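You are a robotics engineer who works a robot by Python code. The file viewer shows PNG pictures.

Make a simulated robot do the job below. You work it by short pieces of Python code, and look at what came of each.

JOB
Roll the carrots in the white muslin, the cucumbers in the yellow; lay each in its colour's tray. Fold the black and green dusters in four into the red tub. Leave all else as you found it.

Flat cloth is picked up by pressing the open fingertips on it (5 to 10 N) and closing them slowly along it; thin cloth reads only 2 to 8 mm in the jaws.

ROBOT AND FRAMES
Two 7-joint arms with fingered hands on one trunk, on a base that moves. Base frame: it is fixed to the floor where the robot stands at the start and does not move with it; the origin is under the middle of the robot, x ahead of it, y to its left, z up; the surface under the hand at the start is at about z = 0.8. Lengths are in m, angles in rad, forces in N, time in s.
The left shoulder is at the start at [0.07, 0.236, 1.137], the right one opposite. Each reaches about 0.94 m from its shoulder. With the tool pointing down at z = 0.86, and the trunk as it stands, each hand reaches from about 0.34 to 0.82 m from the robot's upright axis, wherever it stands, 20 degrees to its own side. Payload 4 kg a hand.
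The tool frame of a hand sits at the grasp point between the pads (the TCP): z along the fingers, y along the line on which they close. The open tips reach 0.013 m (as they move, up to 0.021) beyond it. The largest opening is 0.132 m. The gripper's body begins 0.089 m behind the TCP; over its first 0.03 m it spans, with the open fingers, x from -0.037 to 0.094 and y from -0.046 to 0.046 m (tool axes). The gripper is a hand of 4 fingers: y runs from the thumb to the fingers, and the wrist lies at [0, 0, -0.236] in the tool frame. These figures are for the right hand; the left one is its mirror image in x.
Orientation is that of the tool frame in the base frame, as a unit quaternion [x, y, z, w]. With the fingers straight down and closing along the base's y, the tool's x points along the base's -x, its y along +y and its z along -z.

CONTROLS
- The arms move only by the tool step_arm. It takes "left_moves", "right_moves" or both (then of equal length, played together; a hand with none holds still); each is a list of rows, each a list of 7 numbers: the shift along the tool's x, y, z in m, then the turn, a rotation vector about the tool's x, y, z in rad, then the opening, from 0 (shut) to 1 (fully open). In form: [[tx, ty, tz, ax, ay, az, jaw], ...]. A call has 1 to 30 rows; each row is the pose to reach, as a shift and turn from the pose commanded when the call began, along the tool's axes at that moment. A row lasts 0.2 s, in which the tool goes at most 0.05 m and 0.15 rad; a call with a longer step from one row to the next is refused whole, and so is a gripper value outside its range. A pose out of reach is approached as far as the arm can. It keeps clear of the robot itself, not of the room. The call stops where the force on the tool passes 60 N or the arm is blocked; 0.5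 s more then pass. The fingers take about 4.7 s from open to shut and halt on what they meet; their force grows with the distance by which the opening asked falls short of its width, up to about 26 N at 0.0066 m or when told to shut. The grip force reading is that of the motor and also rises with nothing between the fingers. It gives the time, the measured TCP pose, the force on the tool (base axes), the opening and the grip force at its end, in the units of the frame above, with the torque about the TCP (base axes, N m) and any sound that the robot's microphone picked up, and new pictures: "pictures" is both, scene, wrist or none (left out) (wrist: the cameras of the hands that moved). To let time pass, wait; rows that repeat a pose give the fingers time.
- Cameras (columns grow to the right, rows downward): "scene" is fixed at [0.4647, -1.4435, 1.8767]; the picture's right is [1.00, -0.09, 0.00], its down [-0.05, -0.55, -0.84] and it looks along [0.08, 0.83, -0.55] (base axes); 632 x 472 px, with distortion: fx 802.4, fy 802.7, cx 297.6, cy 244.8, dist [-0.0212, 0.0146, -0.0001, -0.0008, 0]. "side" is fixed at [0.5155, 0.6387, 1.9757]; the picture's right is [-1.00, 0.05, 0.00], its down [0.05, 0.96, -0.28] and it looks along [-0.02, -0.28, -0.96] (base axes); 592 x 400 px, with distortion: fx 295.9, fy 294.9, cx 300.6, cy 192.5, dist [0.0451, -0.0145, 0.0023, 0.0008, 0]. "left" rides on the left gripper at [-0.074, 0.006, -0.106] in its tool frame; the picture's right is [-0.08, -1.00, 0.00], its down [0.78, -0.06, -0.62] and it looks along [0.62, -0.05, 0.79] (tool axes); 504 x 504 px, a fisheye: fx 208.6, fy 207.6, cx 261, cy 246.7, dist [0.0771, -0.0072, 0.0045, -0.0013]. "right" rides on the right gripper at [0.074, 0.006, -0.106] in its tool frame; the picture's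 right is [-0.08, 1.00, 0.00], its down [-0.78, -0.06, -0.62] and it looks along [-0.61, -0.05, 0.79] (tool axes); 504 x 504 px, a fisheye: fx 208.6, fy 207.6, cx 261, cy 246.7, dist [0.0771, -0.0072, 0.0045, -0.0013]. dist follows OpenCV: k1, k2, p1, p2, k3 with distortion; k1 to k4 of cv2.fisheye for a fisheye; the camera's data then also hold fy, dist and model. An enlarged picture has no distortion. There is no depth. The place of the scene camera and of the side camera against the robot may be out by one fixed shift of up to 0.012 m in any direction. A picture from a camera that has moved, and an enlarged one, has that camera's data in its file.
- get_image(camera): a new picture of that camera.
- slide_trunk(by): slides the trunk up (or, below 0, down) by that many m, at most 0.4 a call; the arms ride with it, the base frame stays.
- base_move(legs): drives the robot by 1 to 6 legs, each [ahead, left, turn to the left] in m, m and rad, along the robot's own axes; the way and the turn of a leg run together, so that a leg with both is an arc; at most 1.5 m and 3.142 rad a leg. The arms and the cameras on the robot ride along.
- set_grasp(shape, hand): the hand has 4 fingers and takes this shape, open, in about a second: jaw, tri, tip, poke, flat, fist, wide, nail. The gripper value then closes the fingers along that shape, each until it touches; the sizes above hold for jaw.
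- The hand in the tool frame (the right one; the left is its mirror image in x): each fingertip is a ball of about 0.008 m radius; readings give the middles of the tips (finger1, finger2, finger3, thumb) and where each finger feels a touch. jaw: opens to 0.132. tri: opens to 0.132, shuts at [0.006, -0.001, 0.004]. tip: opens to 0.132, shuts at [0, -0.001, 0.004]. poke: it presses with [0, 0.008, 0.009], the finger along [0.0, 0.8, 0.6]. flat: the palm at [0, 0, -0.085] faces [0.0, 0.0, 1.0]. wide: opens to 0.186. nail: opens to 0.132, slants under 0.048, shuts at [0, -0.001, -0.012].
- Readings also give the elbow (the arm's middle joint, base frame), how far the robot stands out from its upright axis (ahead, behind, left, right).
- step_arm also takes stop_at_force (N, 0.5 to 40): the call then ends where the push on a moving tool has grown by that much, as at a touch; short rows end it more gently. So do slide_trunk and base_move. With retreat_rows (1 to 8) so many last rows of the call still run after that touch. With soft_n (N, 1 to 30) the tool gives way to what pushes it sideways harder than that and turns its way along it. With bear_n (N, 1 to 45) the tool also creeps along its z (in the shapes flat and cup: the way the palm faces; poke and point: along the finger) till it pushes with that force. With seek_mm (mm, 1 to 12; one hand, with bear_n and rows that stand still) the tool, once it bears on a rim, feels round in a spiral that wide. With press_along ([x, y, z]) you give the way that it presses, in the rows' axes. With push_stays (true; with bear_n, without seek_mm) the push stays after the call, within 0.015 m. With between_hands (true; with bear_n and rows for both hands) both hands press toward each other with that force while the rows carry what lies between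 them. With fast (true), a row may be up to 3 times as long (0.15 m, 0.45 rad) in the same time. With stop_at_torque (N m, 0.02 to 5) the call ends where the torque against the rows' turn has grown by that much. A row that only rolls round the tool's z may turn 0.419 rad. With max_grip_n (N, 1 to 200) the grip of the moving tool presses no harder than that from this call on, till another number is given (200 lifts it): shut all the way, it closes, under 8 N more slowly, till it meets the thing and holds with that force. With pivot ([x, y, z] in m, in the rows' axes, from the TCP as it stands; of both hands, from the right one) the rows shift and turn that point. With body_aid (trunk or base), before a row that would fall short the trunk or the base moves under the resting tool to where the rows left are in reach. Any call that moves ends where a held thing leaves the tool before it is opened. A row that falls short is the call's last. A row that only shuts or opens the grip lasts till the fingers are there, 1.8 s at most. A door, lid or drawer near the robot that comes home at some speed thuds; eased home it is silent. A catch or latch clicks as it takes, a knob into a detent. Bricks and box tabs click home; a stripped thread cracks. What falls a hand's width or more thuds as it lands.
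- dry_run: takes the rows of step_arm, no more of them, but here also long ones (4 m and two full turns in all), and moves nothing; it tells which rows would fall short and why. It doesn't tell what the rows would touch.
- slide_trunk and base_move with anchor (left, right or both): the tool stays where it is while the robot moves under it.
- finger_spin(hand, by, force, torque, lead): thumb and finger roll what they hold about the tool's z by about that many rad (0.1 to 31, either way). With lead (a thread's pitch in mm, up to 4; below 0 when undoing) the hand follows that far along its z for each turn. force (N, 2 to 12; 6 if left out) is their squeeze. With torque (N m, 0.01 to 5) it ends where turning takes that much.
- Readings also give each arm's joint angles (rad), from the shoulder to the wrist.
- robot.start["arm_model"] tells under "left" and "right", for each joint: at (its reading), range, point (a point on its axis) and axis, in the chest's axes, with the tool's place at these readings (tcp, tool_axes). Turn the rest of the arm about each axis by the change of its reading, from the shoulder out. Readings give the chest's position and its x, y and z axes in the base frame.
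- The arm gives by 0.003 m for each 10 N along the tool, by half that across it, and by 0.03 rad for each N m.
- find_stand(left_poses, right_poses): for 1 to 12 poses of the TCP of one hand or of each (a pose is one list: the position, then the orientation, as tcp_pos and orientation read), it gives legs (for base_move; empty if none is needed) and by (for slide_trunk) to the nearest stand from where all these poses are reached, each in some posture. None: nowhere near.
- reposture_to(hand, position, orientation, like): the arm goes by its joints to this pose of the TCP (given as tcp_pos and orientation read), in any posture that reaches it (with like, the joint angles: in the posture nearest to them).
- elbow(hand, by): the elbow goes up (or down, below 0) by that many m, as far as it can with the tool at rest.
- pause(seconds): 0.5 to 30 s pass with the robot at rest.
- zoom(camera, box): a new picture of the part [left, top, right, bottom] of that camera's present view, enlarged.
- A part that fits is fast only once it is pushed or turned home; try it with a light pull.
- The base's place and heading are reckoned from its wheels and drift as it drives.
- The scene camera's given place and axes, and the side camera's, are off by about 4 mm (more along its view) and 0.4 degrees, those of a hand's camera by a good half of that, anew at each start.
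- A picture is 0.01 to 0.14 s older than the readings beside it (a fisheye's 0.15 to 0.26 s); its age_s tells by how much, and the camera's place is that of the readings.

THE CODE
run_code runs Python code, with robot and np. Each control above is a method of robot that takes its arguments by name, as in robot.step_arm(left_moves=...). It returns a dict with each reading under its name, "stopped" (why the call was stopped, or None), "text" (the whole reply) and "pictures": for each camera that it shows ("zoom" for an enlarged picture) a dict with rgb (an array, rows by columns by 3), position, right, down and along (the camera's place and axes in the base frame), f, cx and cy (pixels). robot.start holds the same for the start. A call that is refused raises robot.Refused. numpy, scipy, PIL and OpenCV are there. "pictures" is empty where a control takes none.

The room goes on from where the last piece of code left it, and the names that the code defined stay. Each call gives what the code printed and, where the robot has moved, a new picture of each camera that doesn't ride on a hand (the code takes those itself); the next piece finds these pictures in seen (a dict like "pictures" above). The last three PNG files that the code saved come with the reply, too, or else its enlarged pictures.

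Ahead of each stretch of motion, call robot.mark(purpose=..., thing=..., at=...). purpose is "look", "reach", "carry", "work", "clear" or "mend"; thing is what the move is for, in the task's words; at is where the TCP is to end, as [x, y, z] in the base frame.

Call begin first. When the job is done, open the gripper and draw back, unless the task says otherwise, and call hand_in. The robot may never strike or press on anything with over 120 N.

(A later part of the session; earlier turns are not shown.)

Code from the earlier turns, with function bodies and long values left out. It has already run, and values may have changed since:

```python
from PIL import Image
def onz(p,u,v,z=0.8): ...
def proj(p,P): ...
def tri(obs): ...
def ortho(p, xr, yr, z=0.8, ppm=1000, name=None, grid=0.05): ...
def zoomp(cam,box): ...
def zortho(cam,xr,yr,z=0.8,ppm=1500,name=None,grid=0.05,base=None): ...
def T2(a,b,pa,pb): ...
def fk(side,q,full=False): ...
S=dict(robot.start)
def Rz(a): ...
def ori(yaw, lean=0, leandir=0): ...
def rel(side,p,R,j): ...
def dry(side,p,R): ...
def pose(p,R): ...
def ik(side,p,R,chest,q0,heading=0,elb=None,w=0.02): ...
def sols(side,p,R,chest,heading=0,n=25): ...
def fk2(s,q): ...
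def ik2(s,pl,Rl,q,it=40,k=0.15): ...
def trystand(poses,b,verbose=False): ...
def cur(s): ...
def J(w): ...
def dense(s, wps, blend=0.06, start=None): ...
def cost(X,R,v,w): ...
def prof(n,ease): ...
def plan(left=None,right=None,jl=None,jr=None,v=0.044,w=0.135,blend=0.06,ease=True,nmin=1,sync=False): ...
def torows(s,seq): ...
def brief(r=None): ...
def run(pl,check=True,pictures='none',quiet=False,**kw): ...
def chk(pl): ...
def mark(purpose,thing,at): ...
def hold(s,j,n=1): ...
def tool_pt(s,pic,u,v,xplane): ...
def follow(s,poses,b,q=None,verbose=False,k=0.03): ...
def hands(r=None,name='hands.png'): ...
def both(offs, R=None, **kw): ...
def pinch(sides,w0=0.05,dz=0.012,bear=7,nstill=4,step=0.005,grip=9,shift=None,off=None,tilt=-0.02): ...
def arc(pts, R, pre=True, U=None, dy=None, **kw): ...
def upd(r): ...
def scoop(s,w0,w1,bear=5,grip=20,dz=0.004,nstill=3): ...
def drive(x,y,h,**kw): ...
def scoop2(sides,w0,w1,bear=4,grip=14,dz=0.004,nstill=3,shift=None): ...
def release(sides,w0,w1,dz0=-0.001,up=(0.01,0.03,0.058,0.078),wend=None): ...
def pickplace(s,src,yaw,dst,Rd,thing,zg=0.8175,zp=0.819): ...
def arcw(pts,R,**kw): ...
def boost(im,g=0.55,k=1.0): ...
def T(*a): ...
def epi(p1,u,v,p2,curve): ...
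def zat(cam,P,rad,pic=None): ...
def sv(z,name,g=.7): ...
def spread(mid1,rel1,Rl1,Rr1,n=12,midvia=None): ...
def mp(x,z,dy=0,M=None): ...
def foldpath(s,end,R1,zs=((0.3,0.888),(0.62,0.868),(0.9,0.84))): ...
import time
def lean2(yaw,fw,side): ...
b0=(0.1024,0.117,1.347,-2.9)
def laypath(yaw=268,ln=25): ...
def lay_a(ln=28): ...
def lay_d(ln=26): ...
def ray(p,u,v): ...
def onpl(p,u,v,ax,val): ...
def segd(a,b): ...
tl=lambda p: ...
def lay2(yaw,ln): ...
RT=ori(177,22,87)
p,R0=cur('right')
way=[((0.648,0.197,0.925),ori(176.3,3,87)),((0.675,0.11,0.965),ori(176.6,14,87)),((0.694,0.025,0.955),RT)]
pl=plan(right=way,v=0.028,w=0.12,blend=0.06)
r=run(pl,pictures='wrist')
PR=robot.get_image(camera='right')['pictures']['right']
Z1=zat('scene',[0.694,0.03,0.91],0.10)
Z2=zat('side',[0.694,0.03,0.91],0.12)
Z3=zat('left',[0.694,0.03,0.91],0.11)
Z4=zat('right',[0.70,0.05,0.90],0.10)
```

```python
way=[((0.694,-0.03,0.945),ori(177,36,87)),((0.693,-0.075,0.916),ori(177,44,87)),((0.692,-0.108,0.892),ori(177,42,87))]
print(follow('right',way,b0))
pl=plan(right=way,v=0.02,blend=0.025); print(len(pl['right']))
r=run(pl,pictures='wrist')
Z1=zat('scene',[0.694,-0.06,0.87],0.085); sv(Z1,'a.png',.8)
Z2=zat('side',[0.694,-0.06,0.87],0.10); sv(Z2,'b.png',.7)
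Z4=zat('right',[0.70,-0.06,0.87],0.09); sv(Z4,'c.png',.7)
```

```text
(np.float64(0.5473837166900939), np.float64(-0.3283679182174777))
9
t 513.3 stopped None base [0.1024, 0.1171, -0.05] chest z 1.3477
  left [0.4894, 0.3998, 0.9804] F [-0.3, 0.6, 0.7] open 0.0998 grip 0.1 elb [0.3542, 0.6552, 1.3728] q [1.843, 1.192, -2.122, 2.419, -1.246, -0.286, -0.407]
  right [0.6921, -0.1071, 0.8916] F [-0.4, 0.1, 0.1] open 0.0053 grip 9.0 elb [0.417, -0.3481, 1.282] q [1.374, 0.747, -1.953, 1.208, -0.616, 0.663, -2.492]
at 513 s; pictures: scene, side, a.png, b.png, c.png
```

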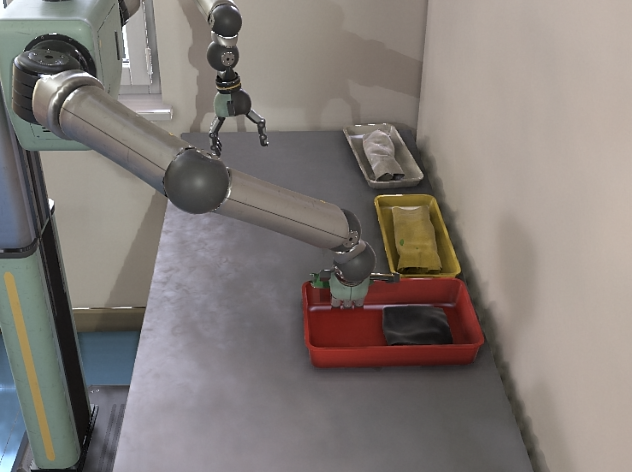

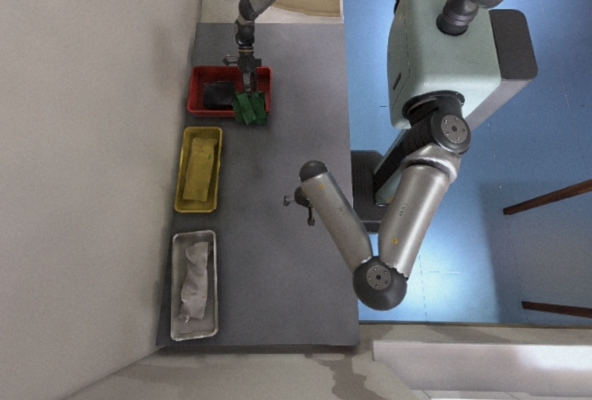

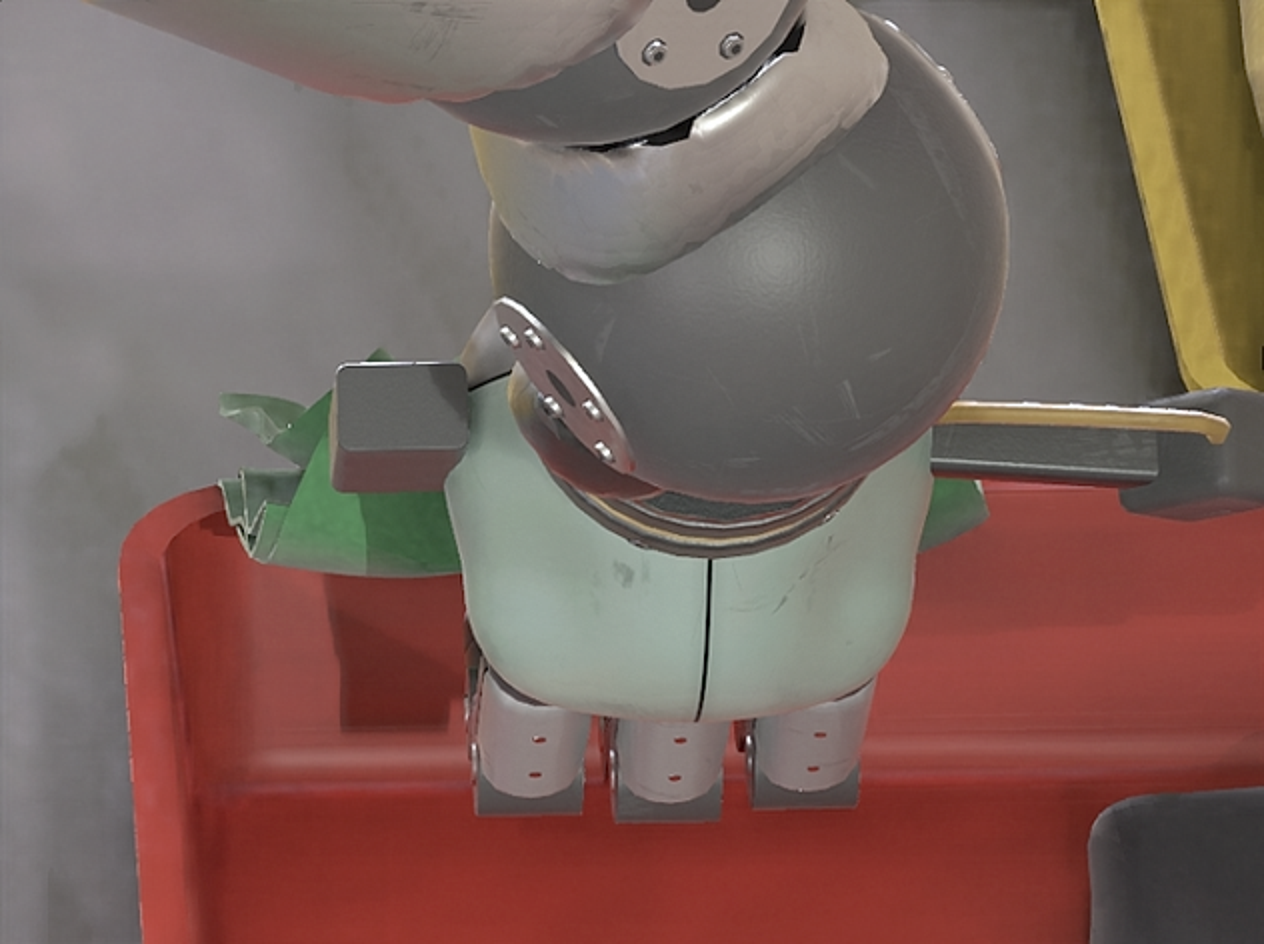

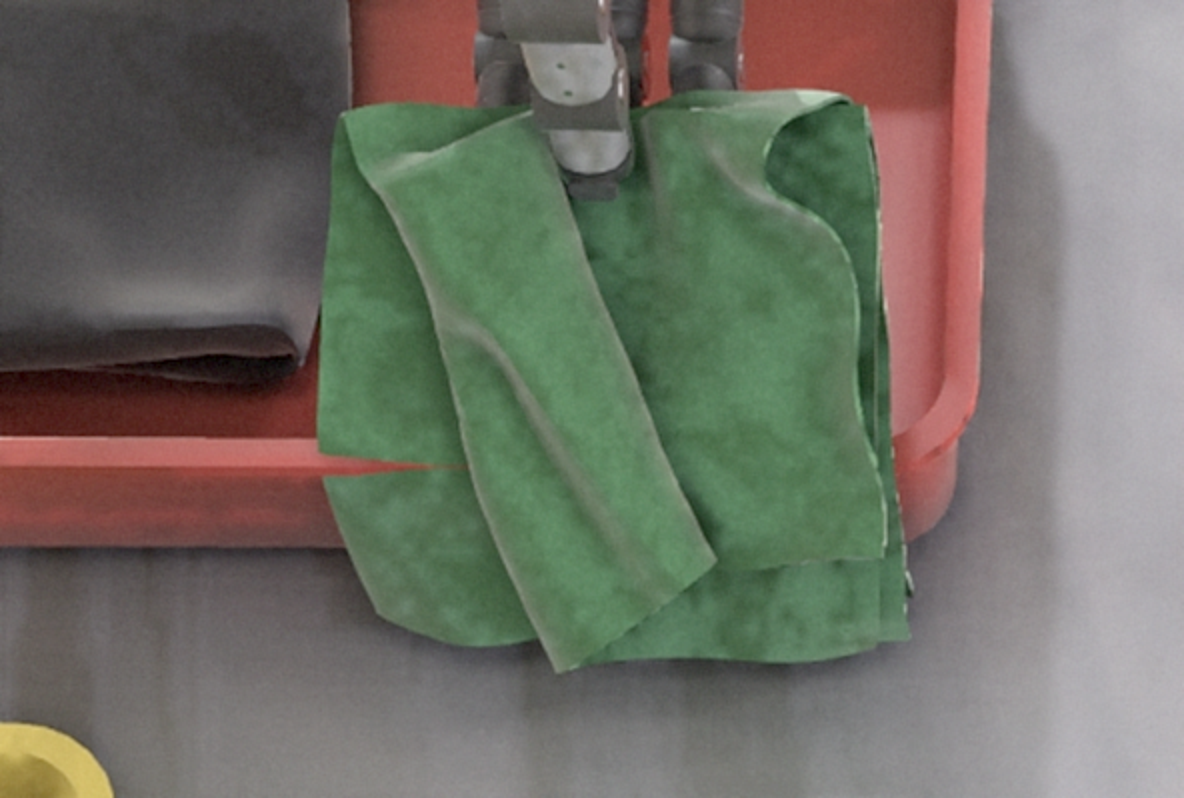

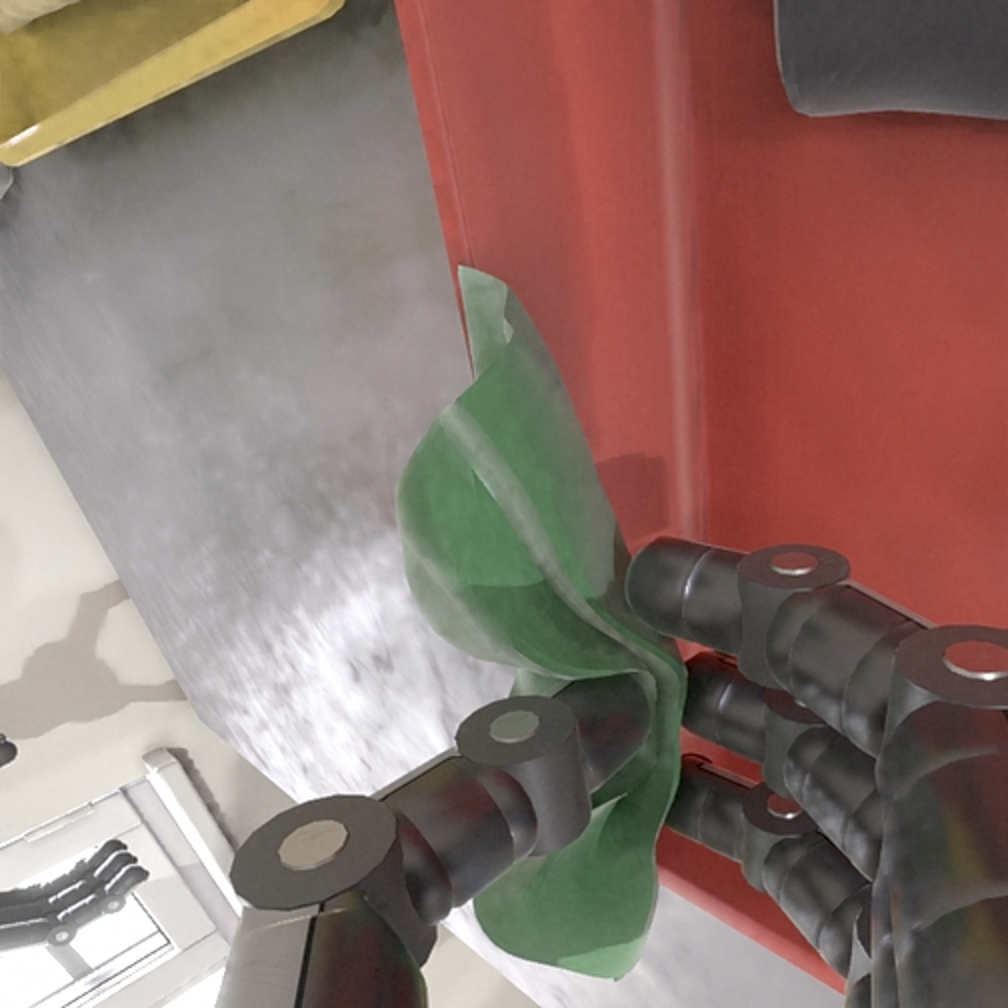

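```python
Z3=zat('left',[0.694,0.0,0.86],0.08); sv(Z3,'a.png',.6)
Z2b=zat('side',[0.70,0.0,0.865],0.06); sv(Z2b,'b.png',.7)
```

```text
at 513 s; pictures: a.png, b.png
```

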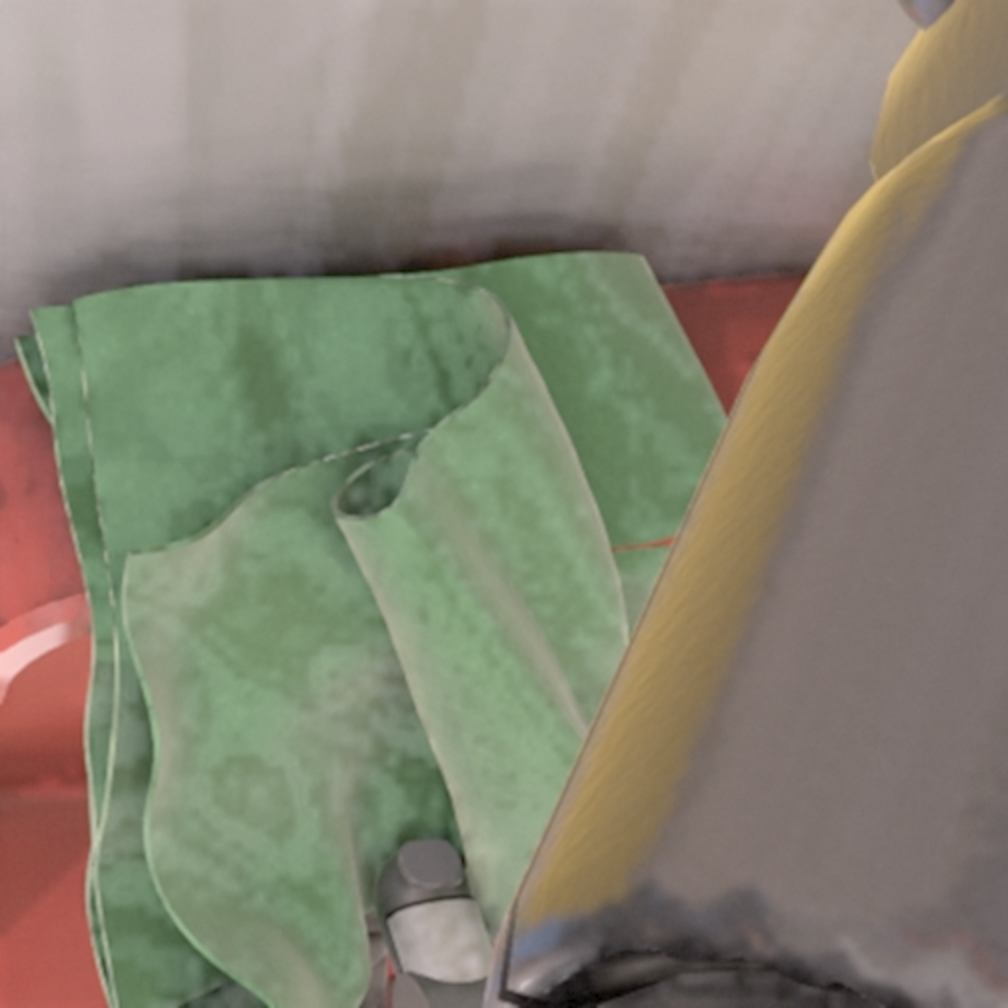

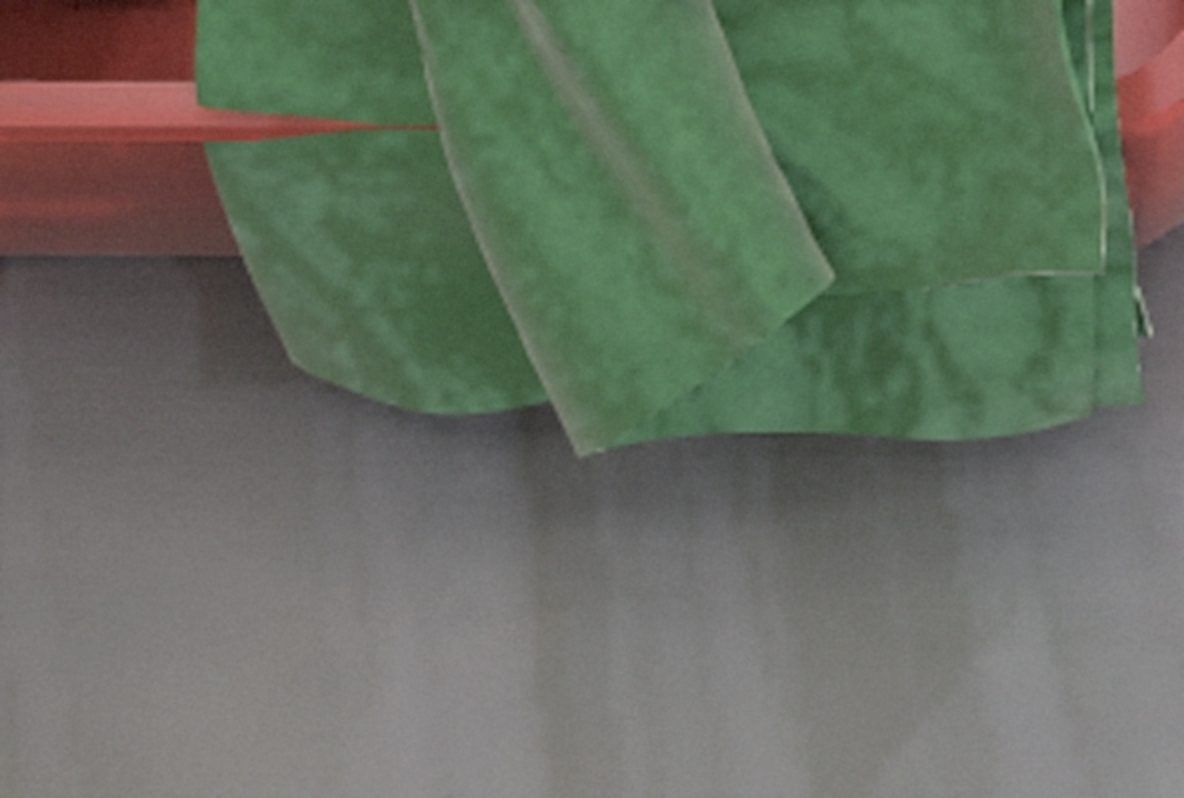

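```python
PR=robot.get_image(camera='right')['pictures']['right']
a=ortho(PR,(0.57,0.85),(-0.32,0.02),0.862,2000); b=ortho(PR,(0.57,0.85),(-0.32,0.02),0.804,2000)
Image.fromarray(boost(np.hstack([a,b]),.8)).save('a.png')
Zs=zat('side',[0.72,-0.15,0.83],0.16)
a=ortho(Zs,(0.57,0.85),(-0.32,0.02),0.862,2000); b=ortho(Zs,(0.57,0.85),(-0.32,0.02),0.804,2000)
Image.fromarray(boost(np.hstack([a,b]),.8)).save('b.png')
```

```text
at 513 s; pictures: a.png, b.png
```

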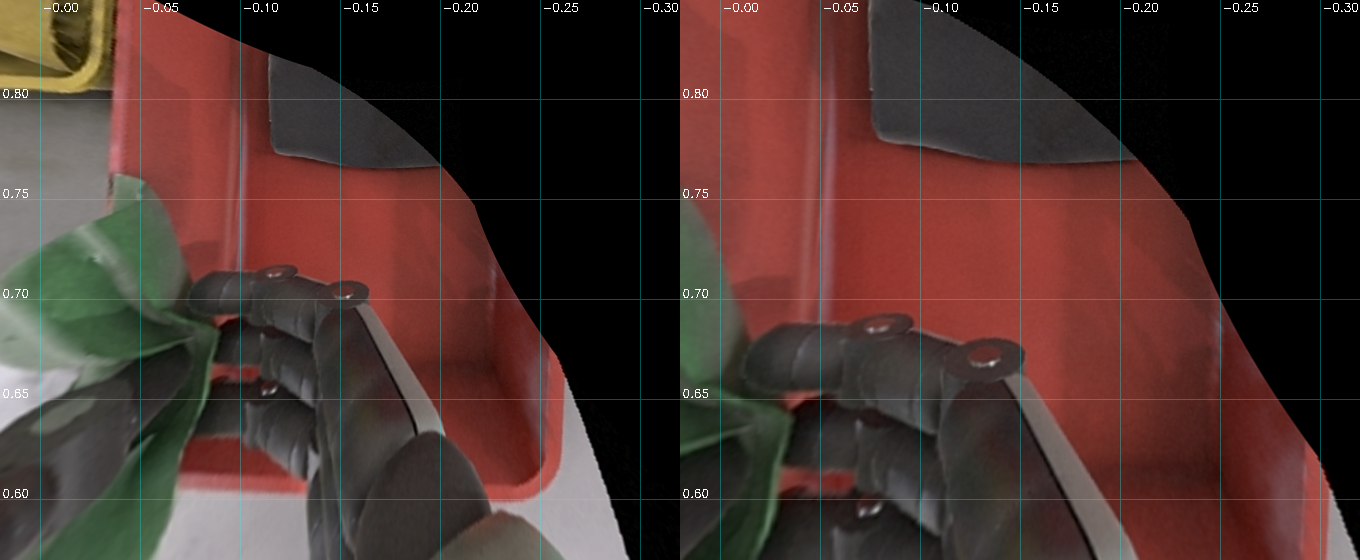

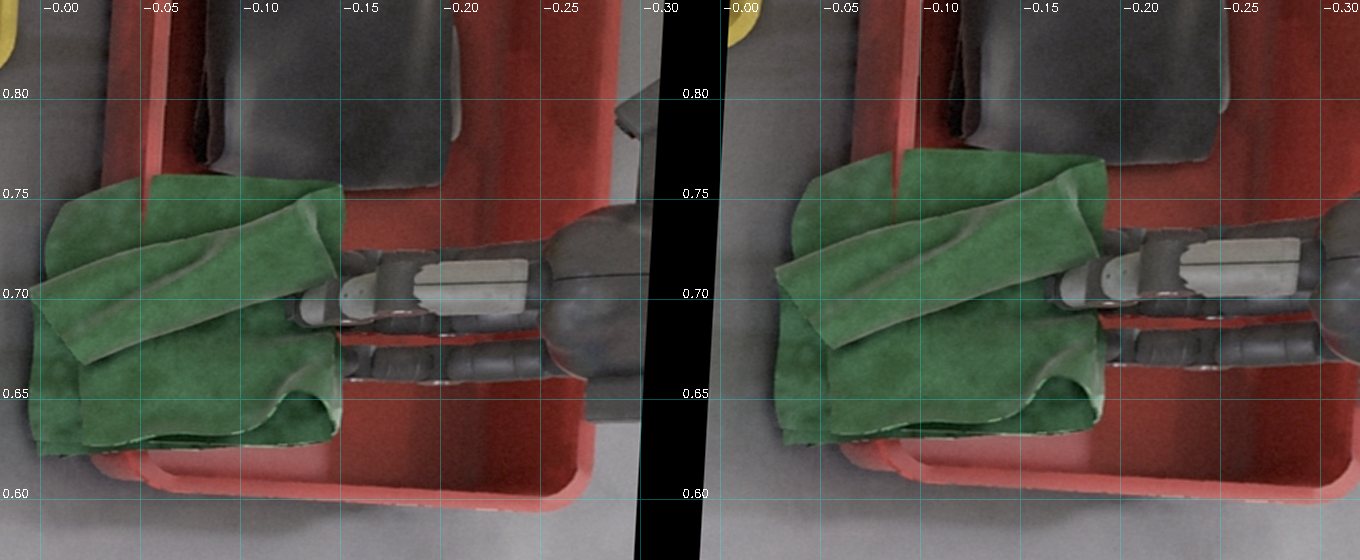

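```python
way=[((0.691,-0.14,0.868),ori(177,32,87)),((0.690,-0.168,0.843),ori(177,22,87)),((0.689,-0.186,0.829),ori(177,16,87))]
print(follow('right',way,b0))
mark('carry','green duster',[0.689,-0.186,0.829])
pl=plan(right=way,v=0.014,blend=0.02); print(len(pl['right']))
r=run(pl,pictures='wrist')
Z1=zat('scene',[0.694,-0.12,0.83],0.085); sv(Z1,'a.png',.8)
Z2=zat('side',[0.694,-0.13,0.83],0.10); sv(Z2,'b.png',.7)
Z4=zat('right',[0.70,-0.14,0.82],0.11); sv(Z4,'c.png',.7)
```

```text
(np.float64(0.4708045743531821), np.float64(-0.3160669488036857))
9
t 515.7 stopped None base [0.1024, 0.1171, -0.05] chest z 1.3477
  left [0.4893, 0.3999, 0.9804] F [-0.1, 0.5, 0.6] open 0.0998 grip 0.1 elb [0.3542, 0.6552, 1.3728] q [1.843, 1.192, -2.122, 2.419, -1.246, -0.288, -0.407]
  right [0.6886, -0.186, 0.8288] F [-0.4, 0.0, 0.1] open 0.0051 grip 9.0 elb [0.4422, -0.32, 1.2941] q [1.443, 0.639, -2.133, 1.162, -0.766, 0.365, -2.498]
at 516 s; pictures: scene, side, a.png, b.png, c.png
```

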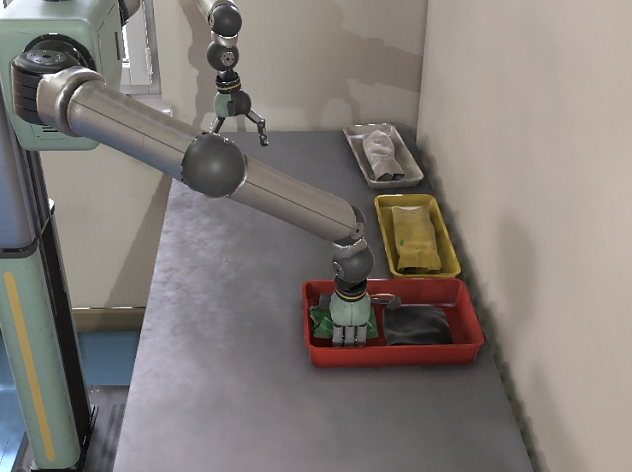

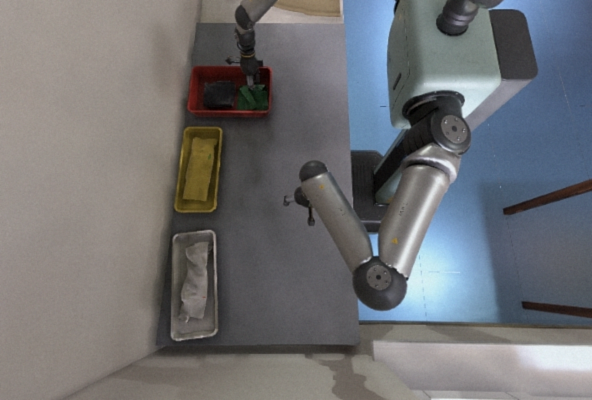

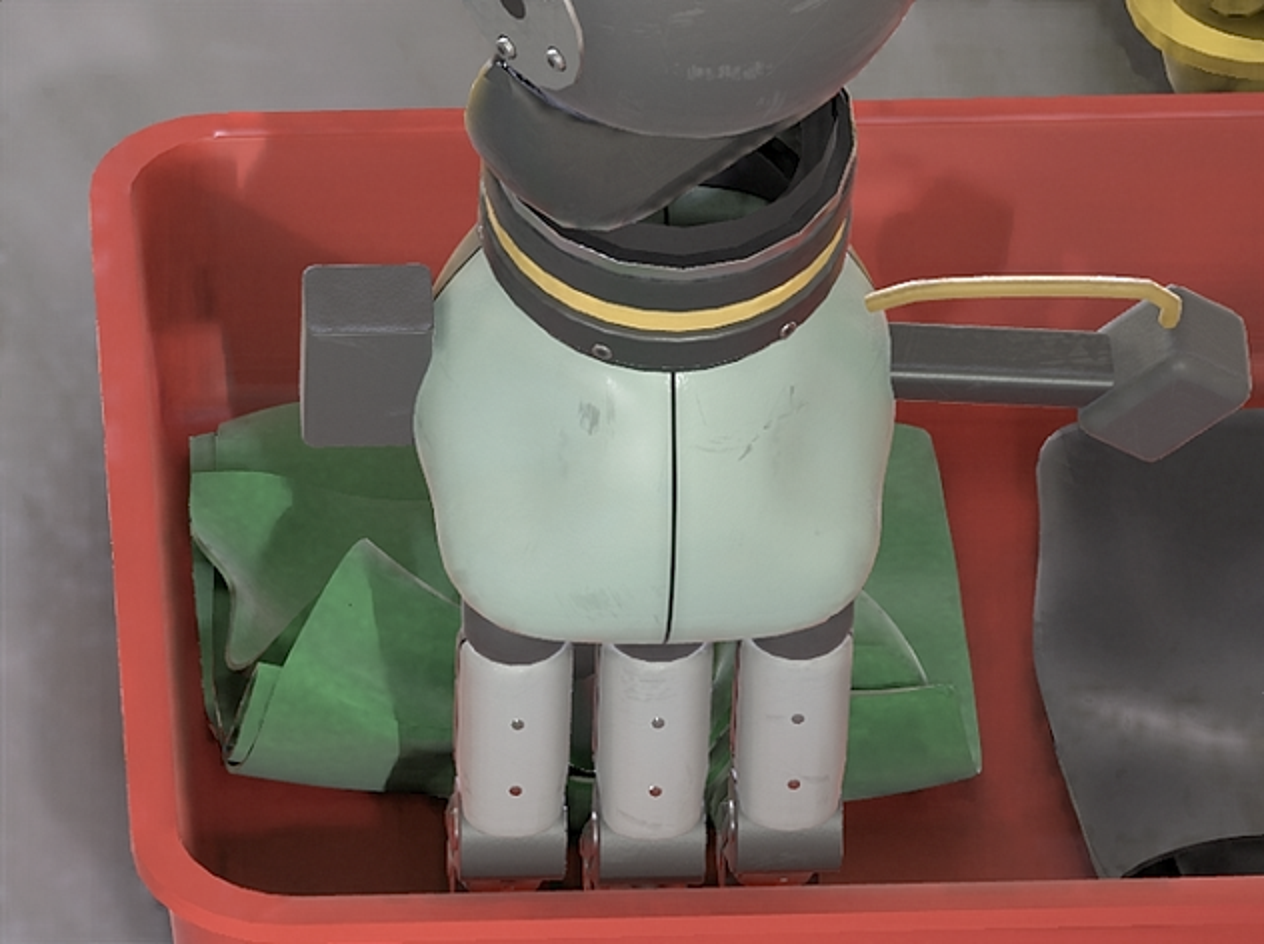

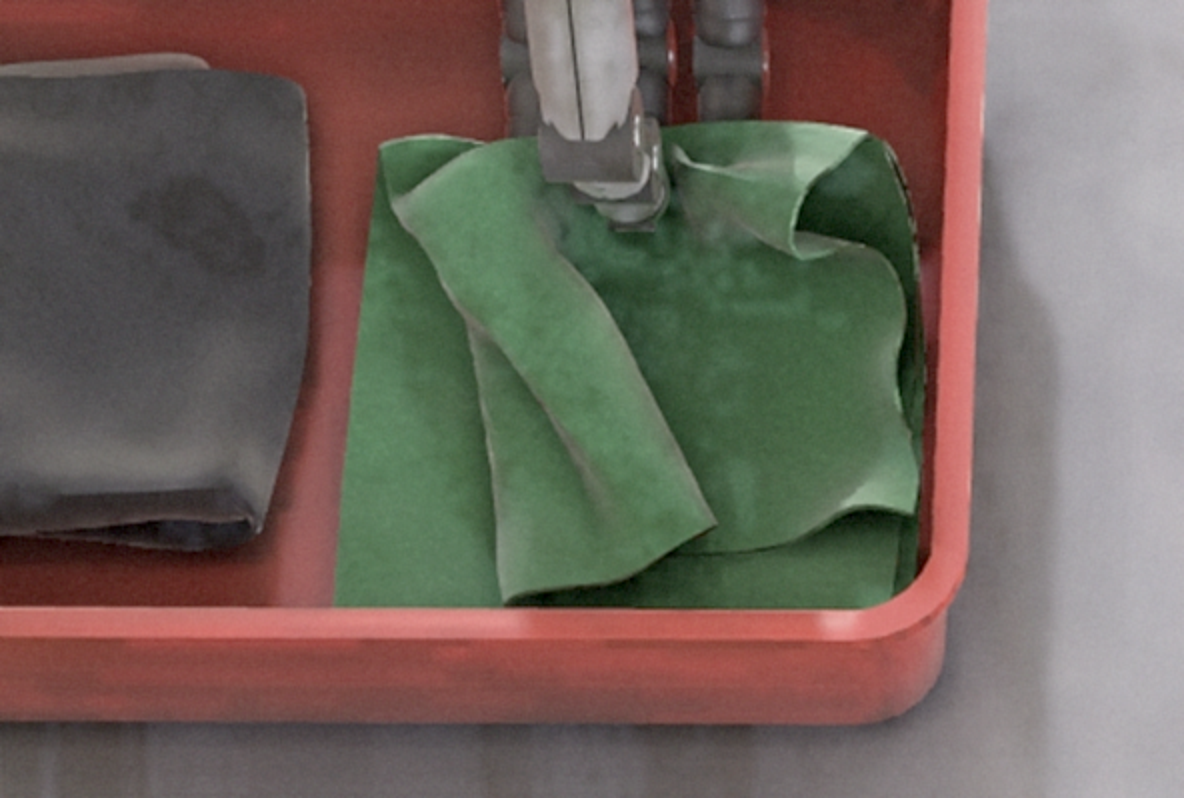

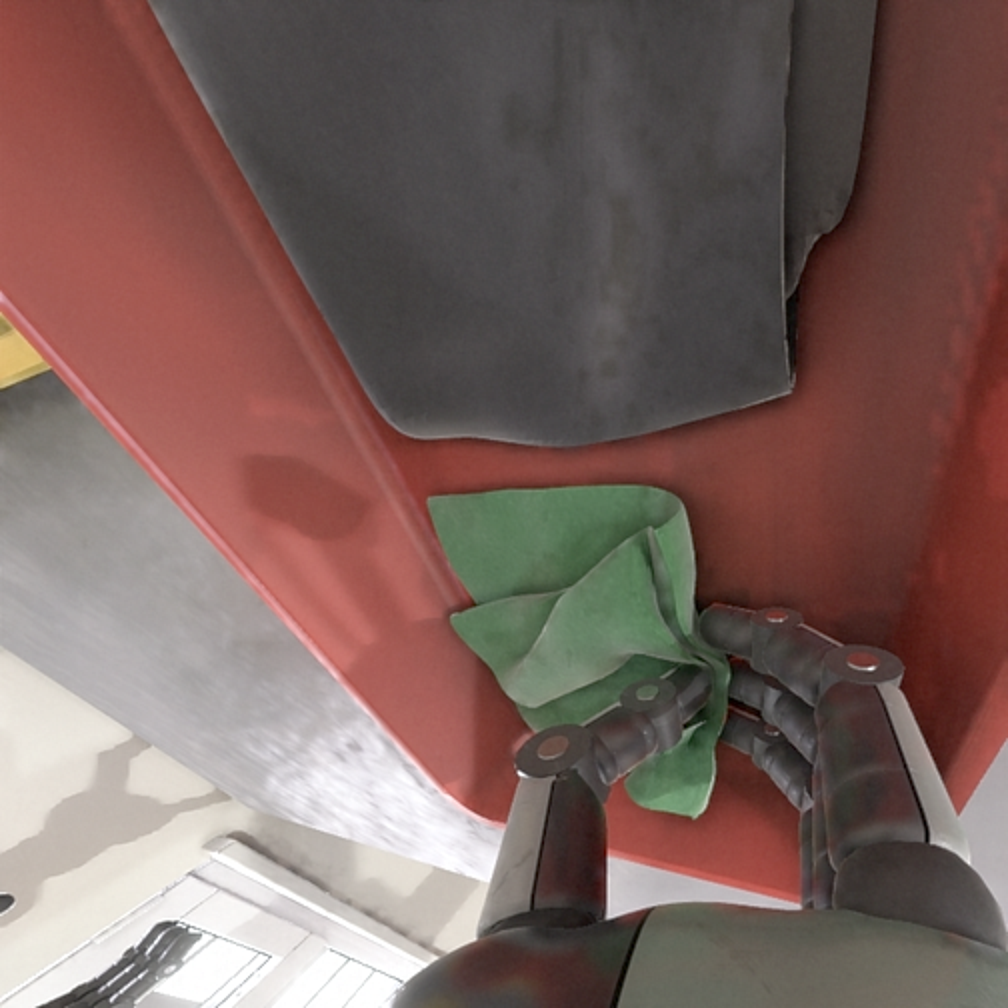

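```python
mark('clear','green duster',[0.689,-0.192,0.92])
p,R=cur('right'); rows=[]
for w,dy,dz,ln in[(0.010,0.001,0,15),(0.0155,0.003,0.001,14),(0.021,0.004,0.004,13),(0.026,0.003,0.012,12),(0.030,0.0,0.024,11),(0.032,-0.006,0.042,11),(0.032,-0.010,0.065,11),(0.032,-0.006,0.092,11)]:
    rows.append((p+[0,dy,dz],ori(177,ln,87),J(w)))
r=run({'right':rows},pictures='wrist')
time.sleep(0.5)
Z1=zat('scene',[0.694,-0.13,0.82],0.075); sv(Z1,'a.png',.8)
Z2=zat('side',[0.694,-0.14,0.82],0.10); sv(Z2,'b.png',.7)
Z4=zat('right',[0.69,-0.13,0.81],0.10); sv(Z4,'c.png',.7)
```

```text
t 517.9 stopped None base [0.1024, 0.1171, -0.05] chest z 1.3477
  left [0.4895, 0.4, 0.9803] F [-0.4, 0.3, 0.8] open 0.0998 grip 0.1 elb [0.3542, 0.6552, 1.3728] q [1.843, 1.192, -2.122, 2.417, -1.246, -0.286, -0.408]
  right [0.6892, -0.192, 0.9208] F [-0.2, -0.3, -0.4] open 0.0323 grip 0.0 elb [0.4348, -0.337, 1.354] q [1.649, 0.696, -2.122, 1.349, -0.96, 0.314, -2.433]
at 518 s; pictures: scene, side, a.png, b.png, c.png
```

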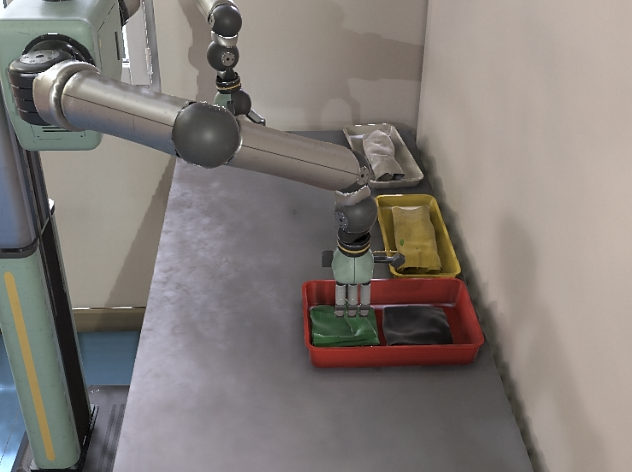

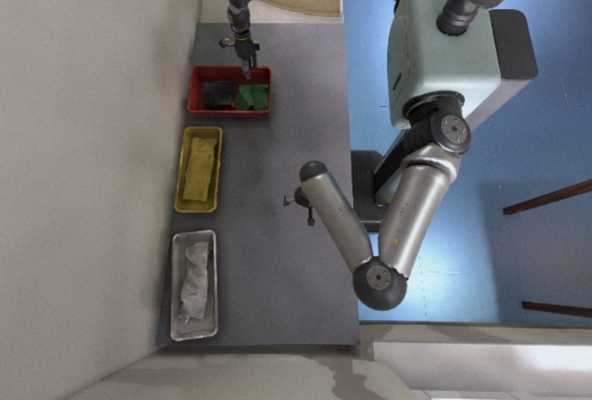

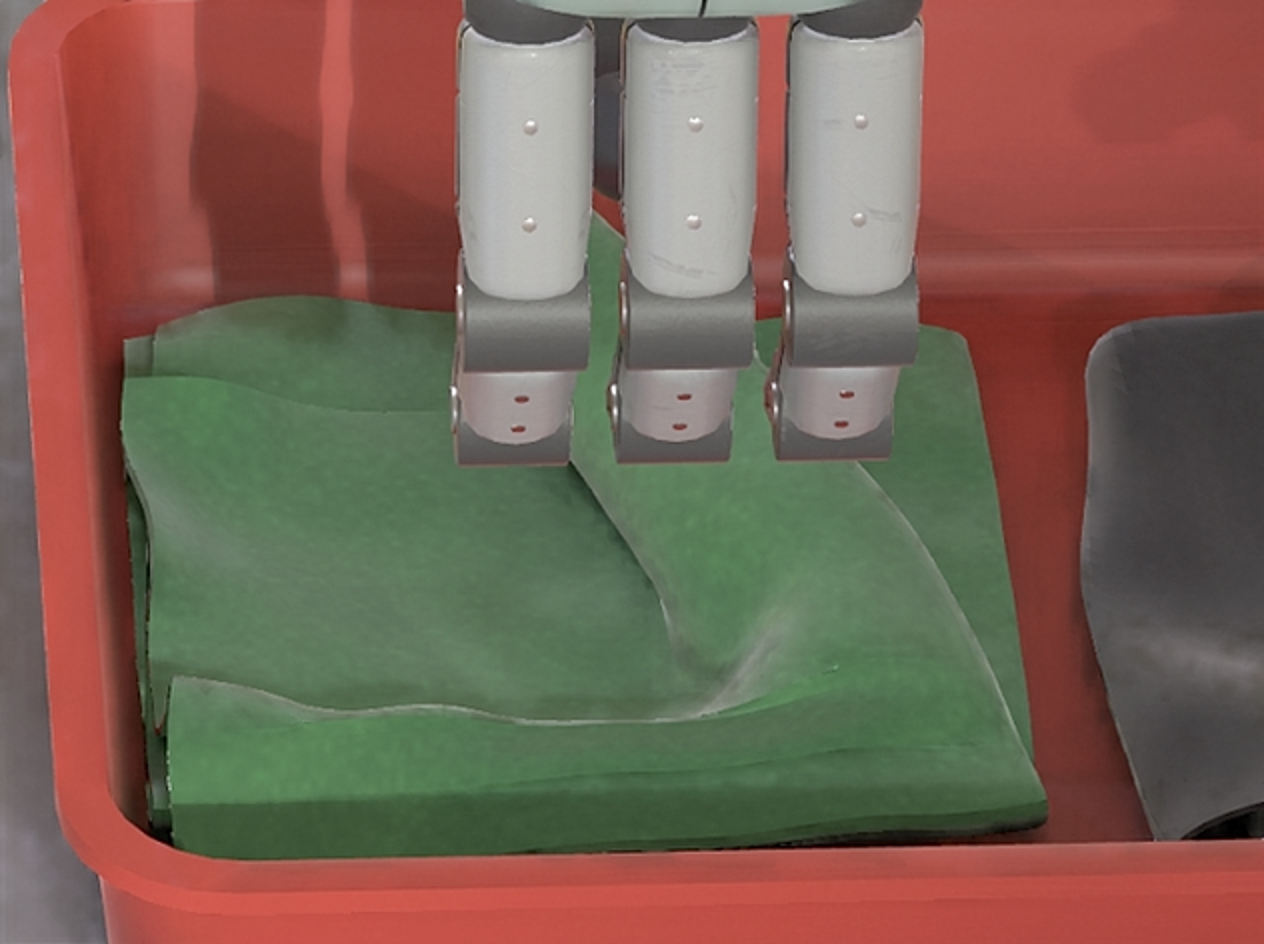

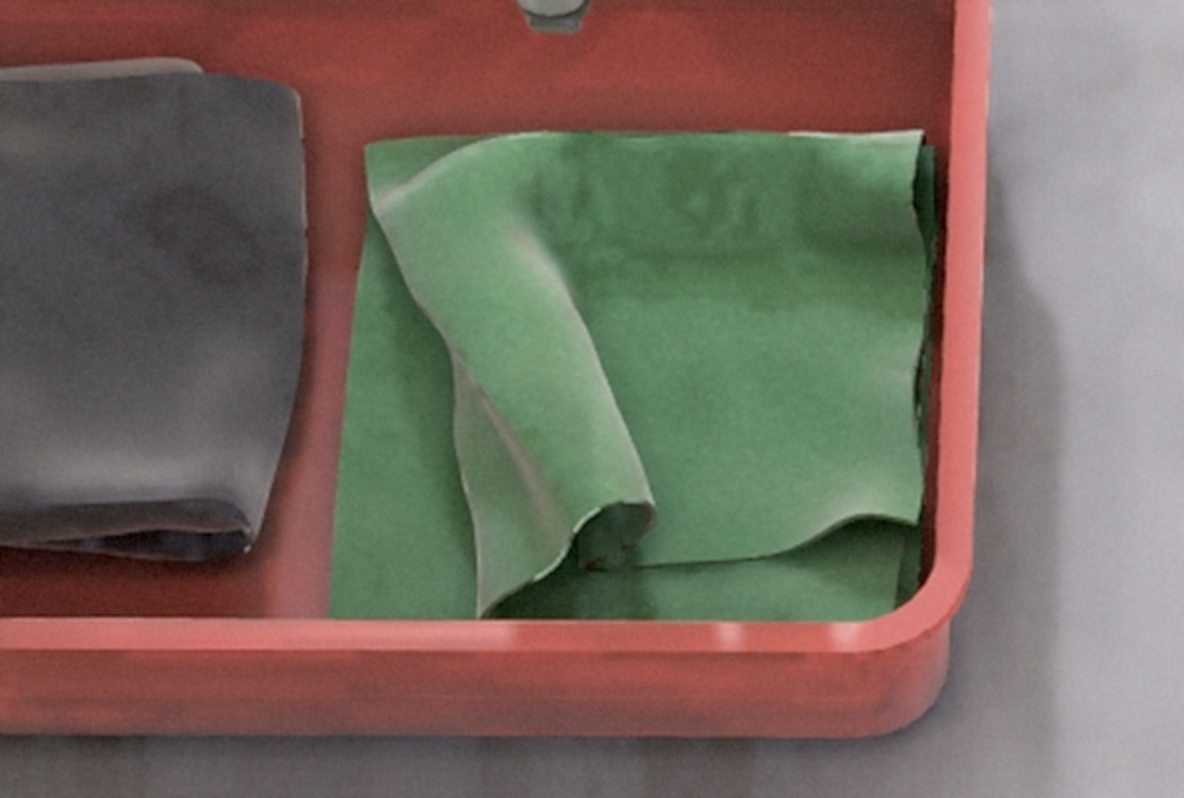

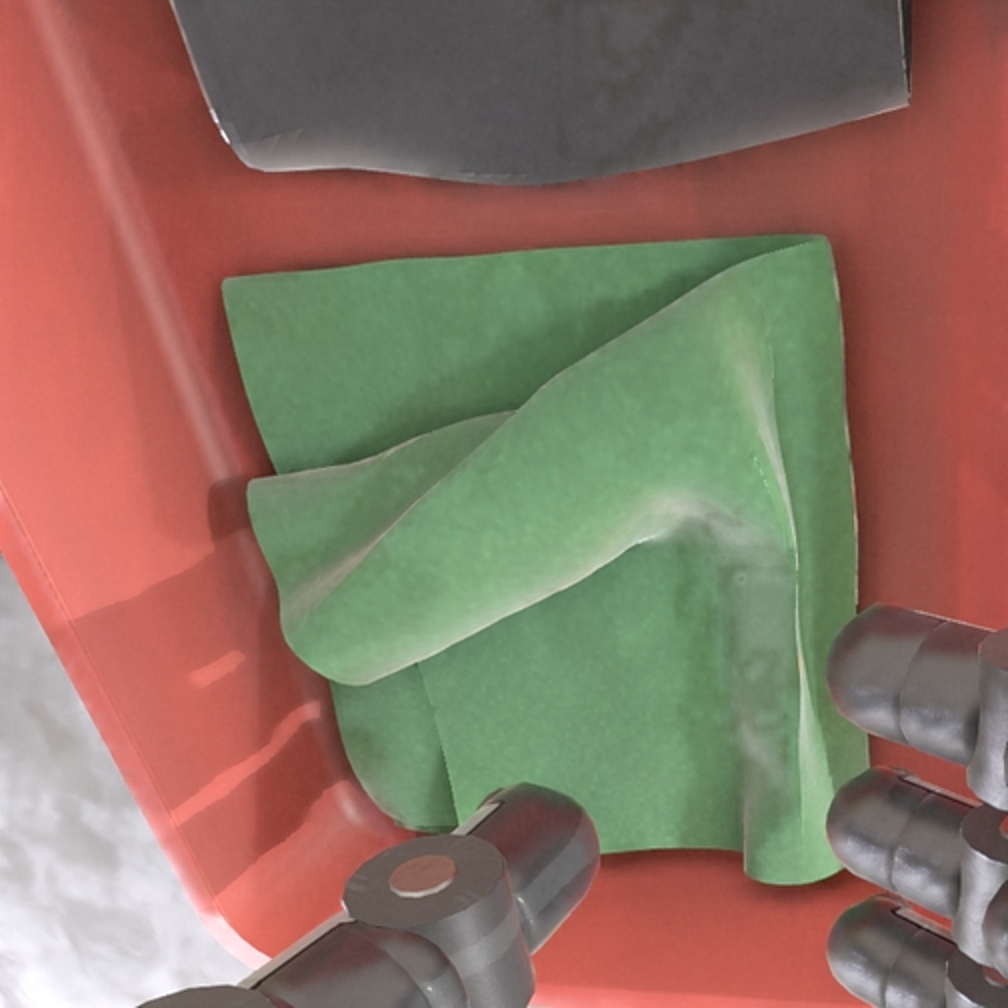

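```python
print('bound corner',T((Z2,480,615),(Z4,248,482)))
print('crease corner',T((Z2,366,146),(Z4,826,238)),'fin end',T((Z2,922,131),(Z1,174,678)))
print('open corner outer',T((Z2,920,523),(Z1,124,378)))
print('low corner',onz(Z4,224/2,280/2,0.806))
c4=[(248,482),(262,550),(280,600),(285,635),(305,665),(335,682),(362,685)]
for u,v in[(520,585),(550,570),(575,530),(595,512),(625,503),(650,503)]: print((u,v),epi(Z2,u,v,Z4,c4))
print('ridge sil right',[np.round(onz(Z4,u/2,v/2,0.83),3) for u,v in[(362,685),(500,612),(655,538)]])
print('ridge sil side',[np.round(onz(Z2,u/2,v/2,0.83),3) for u,v in[(655,510),(610,380),(560,270)]])
print('base',np.round(onz(Z2,590/2,568/2,0.814),3),np.round(onz(Z4,420/2,665/2,0.814),3))
a=ortho(Z4,(0.60,0.80),(-0.24,-0.03),0.812,4000,'a.png')
```

```text
bound corner (array([ 0.724, -0.077,  0.832]), [0.0033324920708983734, 0.003332492070898361])
crease corner (array([ 0.75 , -0.202,  0.836]), [0.003674514863082347, 0.003674514863082292]) fin end (array([ 0.614, -0.196,  0.84 ]), [0.001054649801970367, 0.0010546498019706639])
open corner outer (array([ 0.617, -0.101,  0.824]), [0.0020428161812704095, 0.0020428161812704746])
low corner [ 0.762 -0.069  0.806]
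(520, 585) (array([ 0.71 , -0.079,  0.842]), 0.0, array([271.987, 577.742]))
(550, 570) (array([ 0.702, -0.08 ,  0.845]), 0.0, array([282.468, 617.274]))
(575, 530) (array([ 0.695, -0.086,  0.852]), 0.0001, array([301.431, 659.647]))
(595, 512) (array([ 0.691, -0.091,  0.852]), 0.0, array([328.46 , 678.294]))
(625, 503) (array([ 0.686, -0.095,  0.847]), 0.0012, array([362., 685.]))
(650, 503) (array([ 0.683, -0.095,  0.845]), 0.0038, array([362., 685.]))
ridge sil right [array([ 0.68 , -0.082,  0.83 ]), array([ 0.695, -0.124,  0.83 ]), array([ 0.708, -0.162,  0.83 ])]
ridge sil side [array([ 0.68 , -0.104,  0.83 ]), array([ 0.69, -0.14,  0.83]), array([ 0.702, -0.17 ,  0.83 ])]
base [ 0.698 -0.1    0.814] [ 0.678 -0.089  0.814]
at 518 s; pictures: a.png
```

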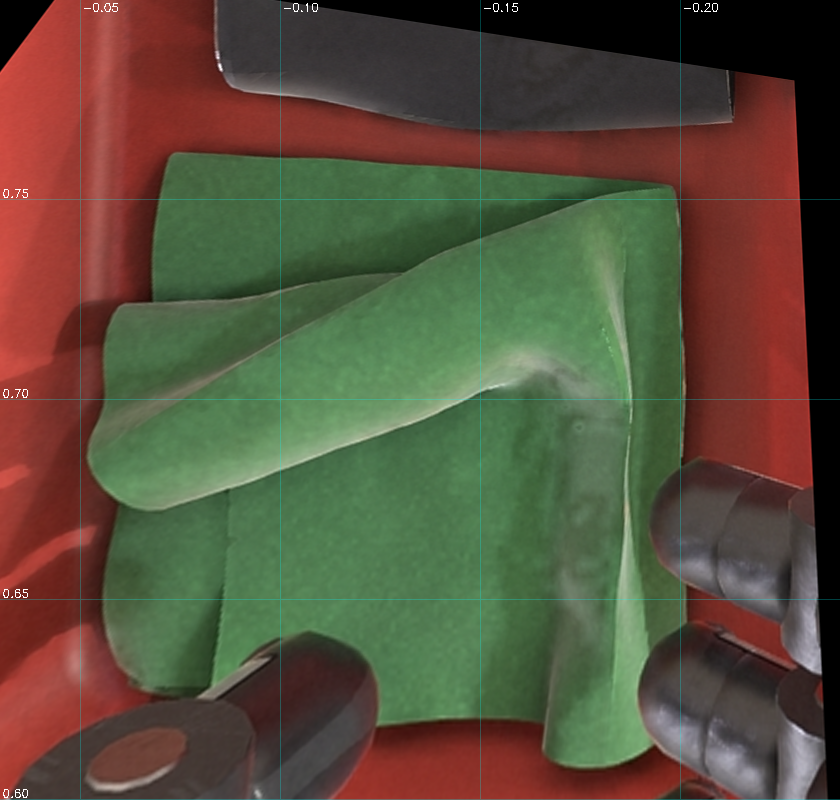

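```python
mark('mend','green duster: smooth out the pleat',[0.733,-0.114,0.832])
st=np.array([0.661,-0.119,0.831]); en=np.array([0.733,-0.115,0.8315])
p1=plan(right=[((0.663,-0.125,0.885),ori(177,7,87)),(st,ori(177,6,87))],jr=J(0.028),v=0.026,blend=0.025)['right']
n=8
p2=[(st+(en-st)*f,ori(177-20*f,6,87-20*f),J(0.028)) for f in np.linspace(0,1,n+1)[1:]]
Re=p2[-1][1]
p3=[(en+[0.004,-0.002,0.008],Re,J(0.028)),(en+[0.004,-0.01,0.03],Re,J(0.028)),(en+[-0.005,-0.03,0.06],Re,J(0.028)),(en+[-0.02,-0.05,0.085],Re,J(0.028))]
pl={'right':p1+p2+p3}; print(len(pl['right']), follow('right',[(p,R) for p,R,j in pl['right'][::2]],b0))
r=run(pl,pictures='wrist')
time.sleep(0.5)
Z1=zat('scene',[0.694,-0.13,0.82],0.075); sv(Z1,'a.png',.8)
Z2=zat('side',[0.694,-0.14,0.82],0.10); sv(Z2,'b.png',.7)
Z4=zat('right',[0.69,-0.13,0.81],0.10); sv(Z4,'c.png',.7)
```

```text
19 (np.float64(0.33539665972865906), np.float64(-0.23480122385215596))
t 522.2 stopped None base [0.1024, 0.1171, -0.05] chest z 1.3475
  left [0.4903, 0.4003, 0.9798] F [-0.4, 0.6, 0.9] open 0.0998 grip 0.0 elb [0.3542, 0.6552, 1.3728] q [1.843, 1.192, -2.122, 2.417, -1.246, -0.286, -0.408]
  right [0.7137, -0.1646, 0.9164] F [-0.4, -0.1, 0.0] open 0.0266 grip 0.0 elb [0.4591, -0.3029, 1.3442] q [1.607, 0.581, -2.056, 1.281, -1.035, 0.209, -2.053]
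at 522 s; pictures: scene, side, a.png, b.png, c.png
```

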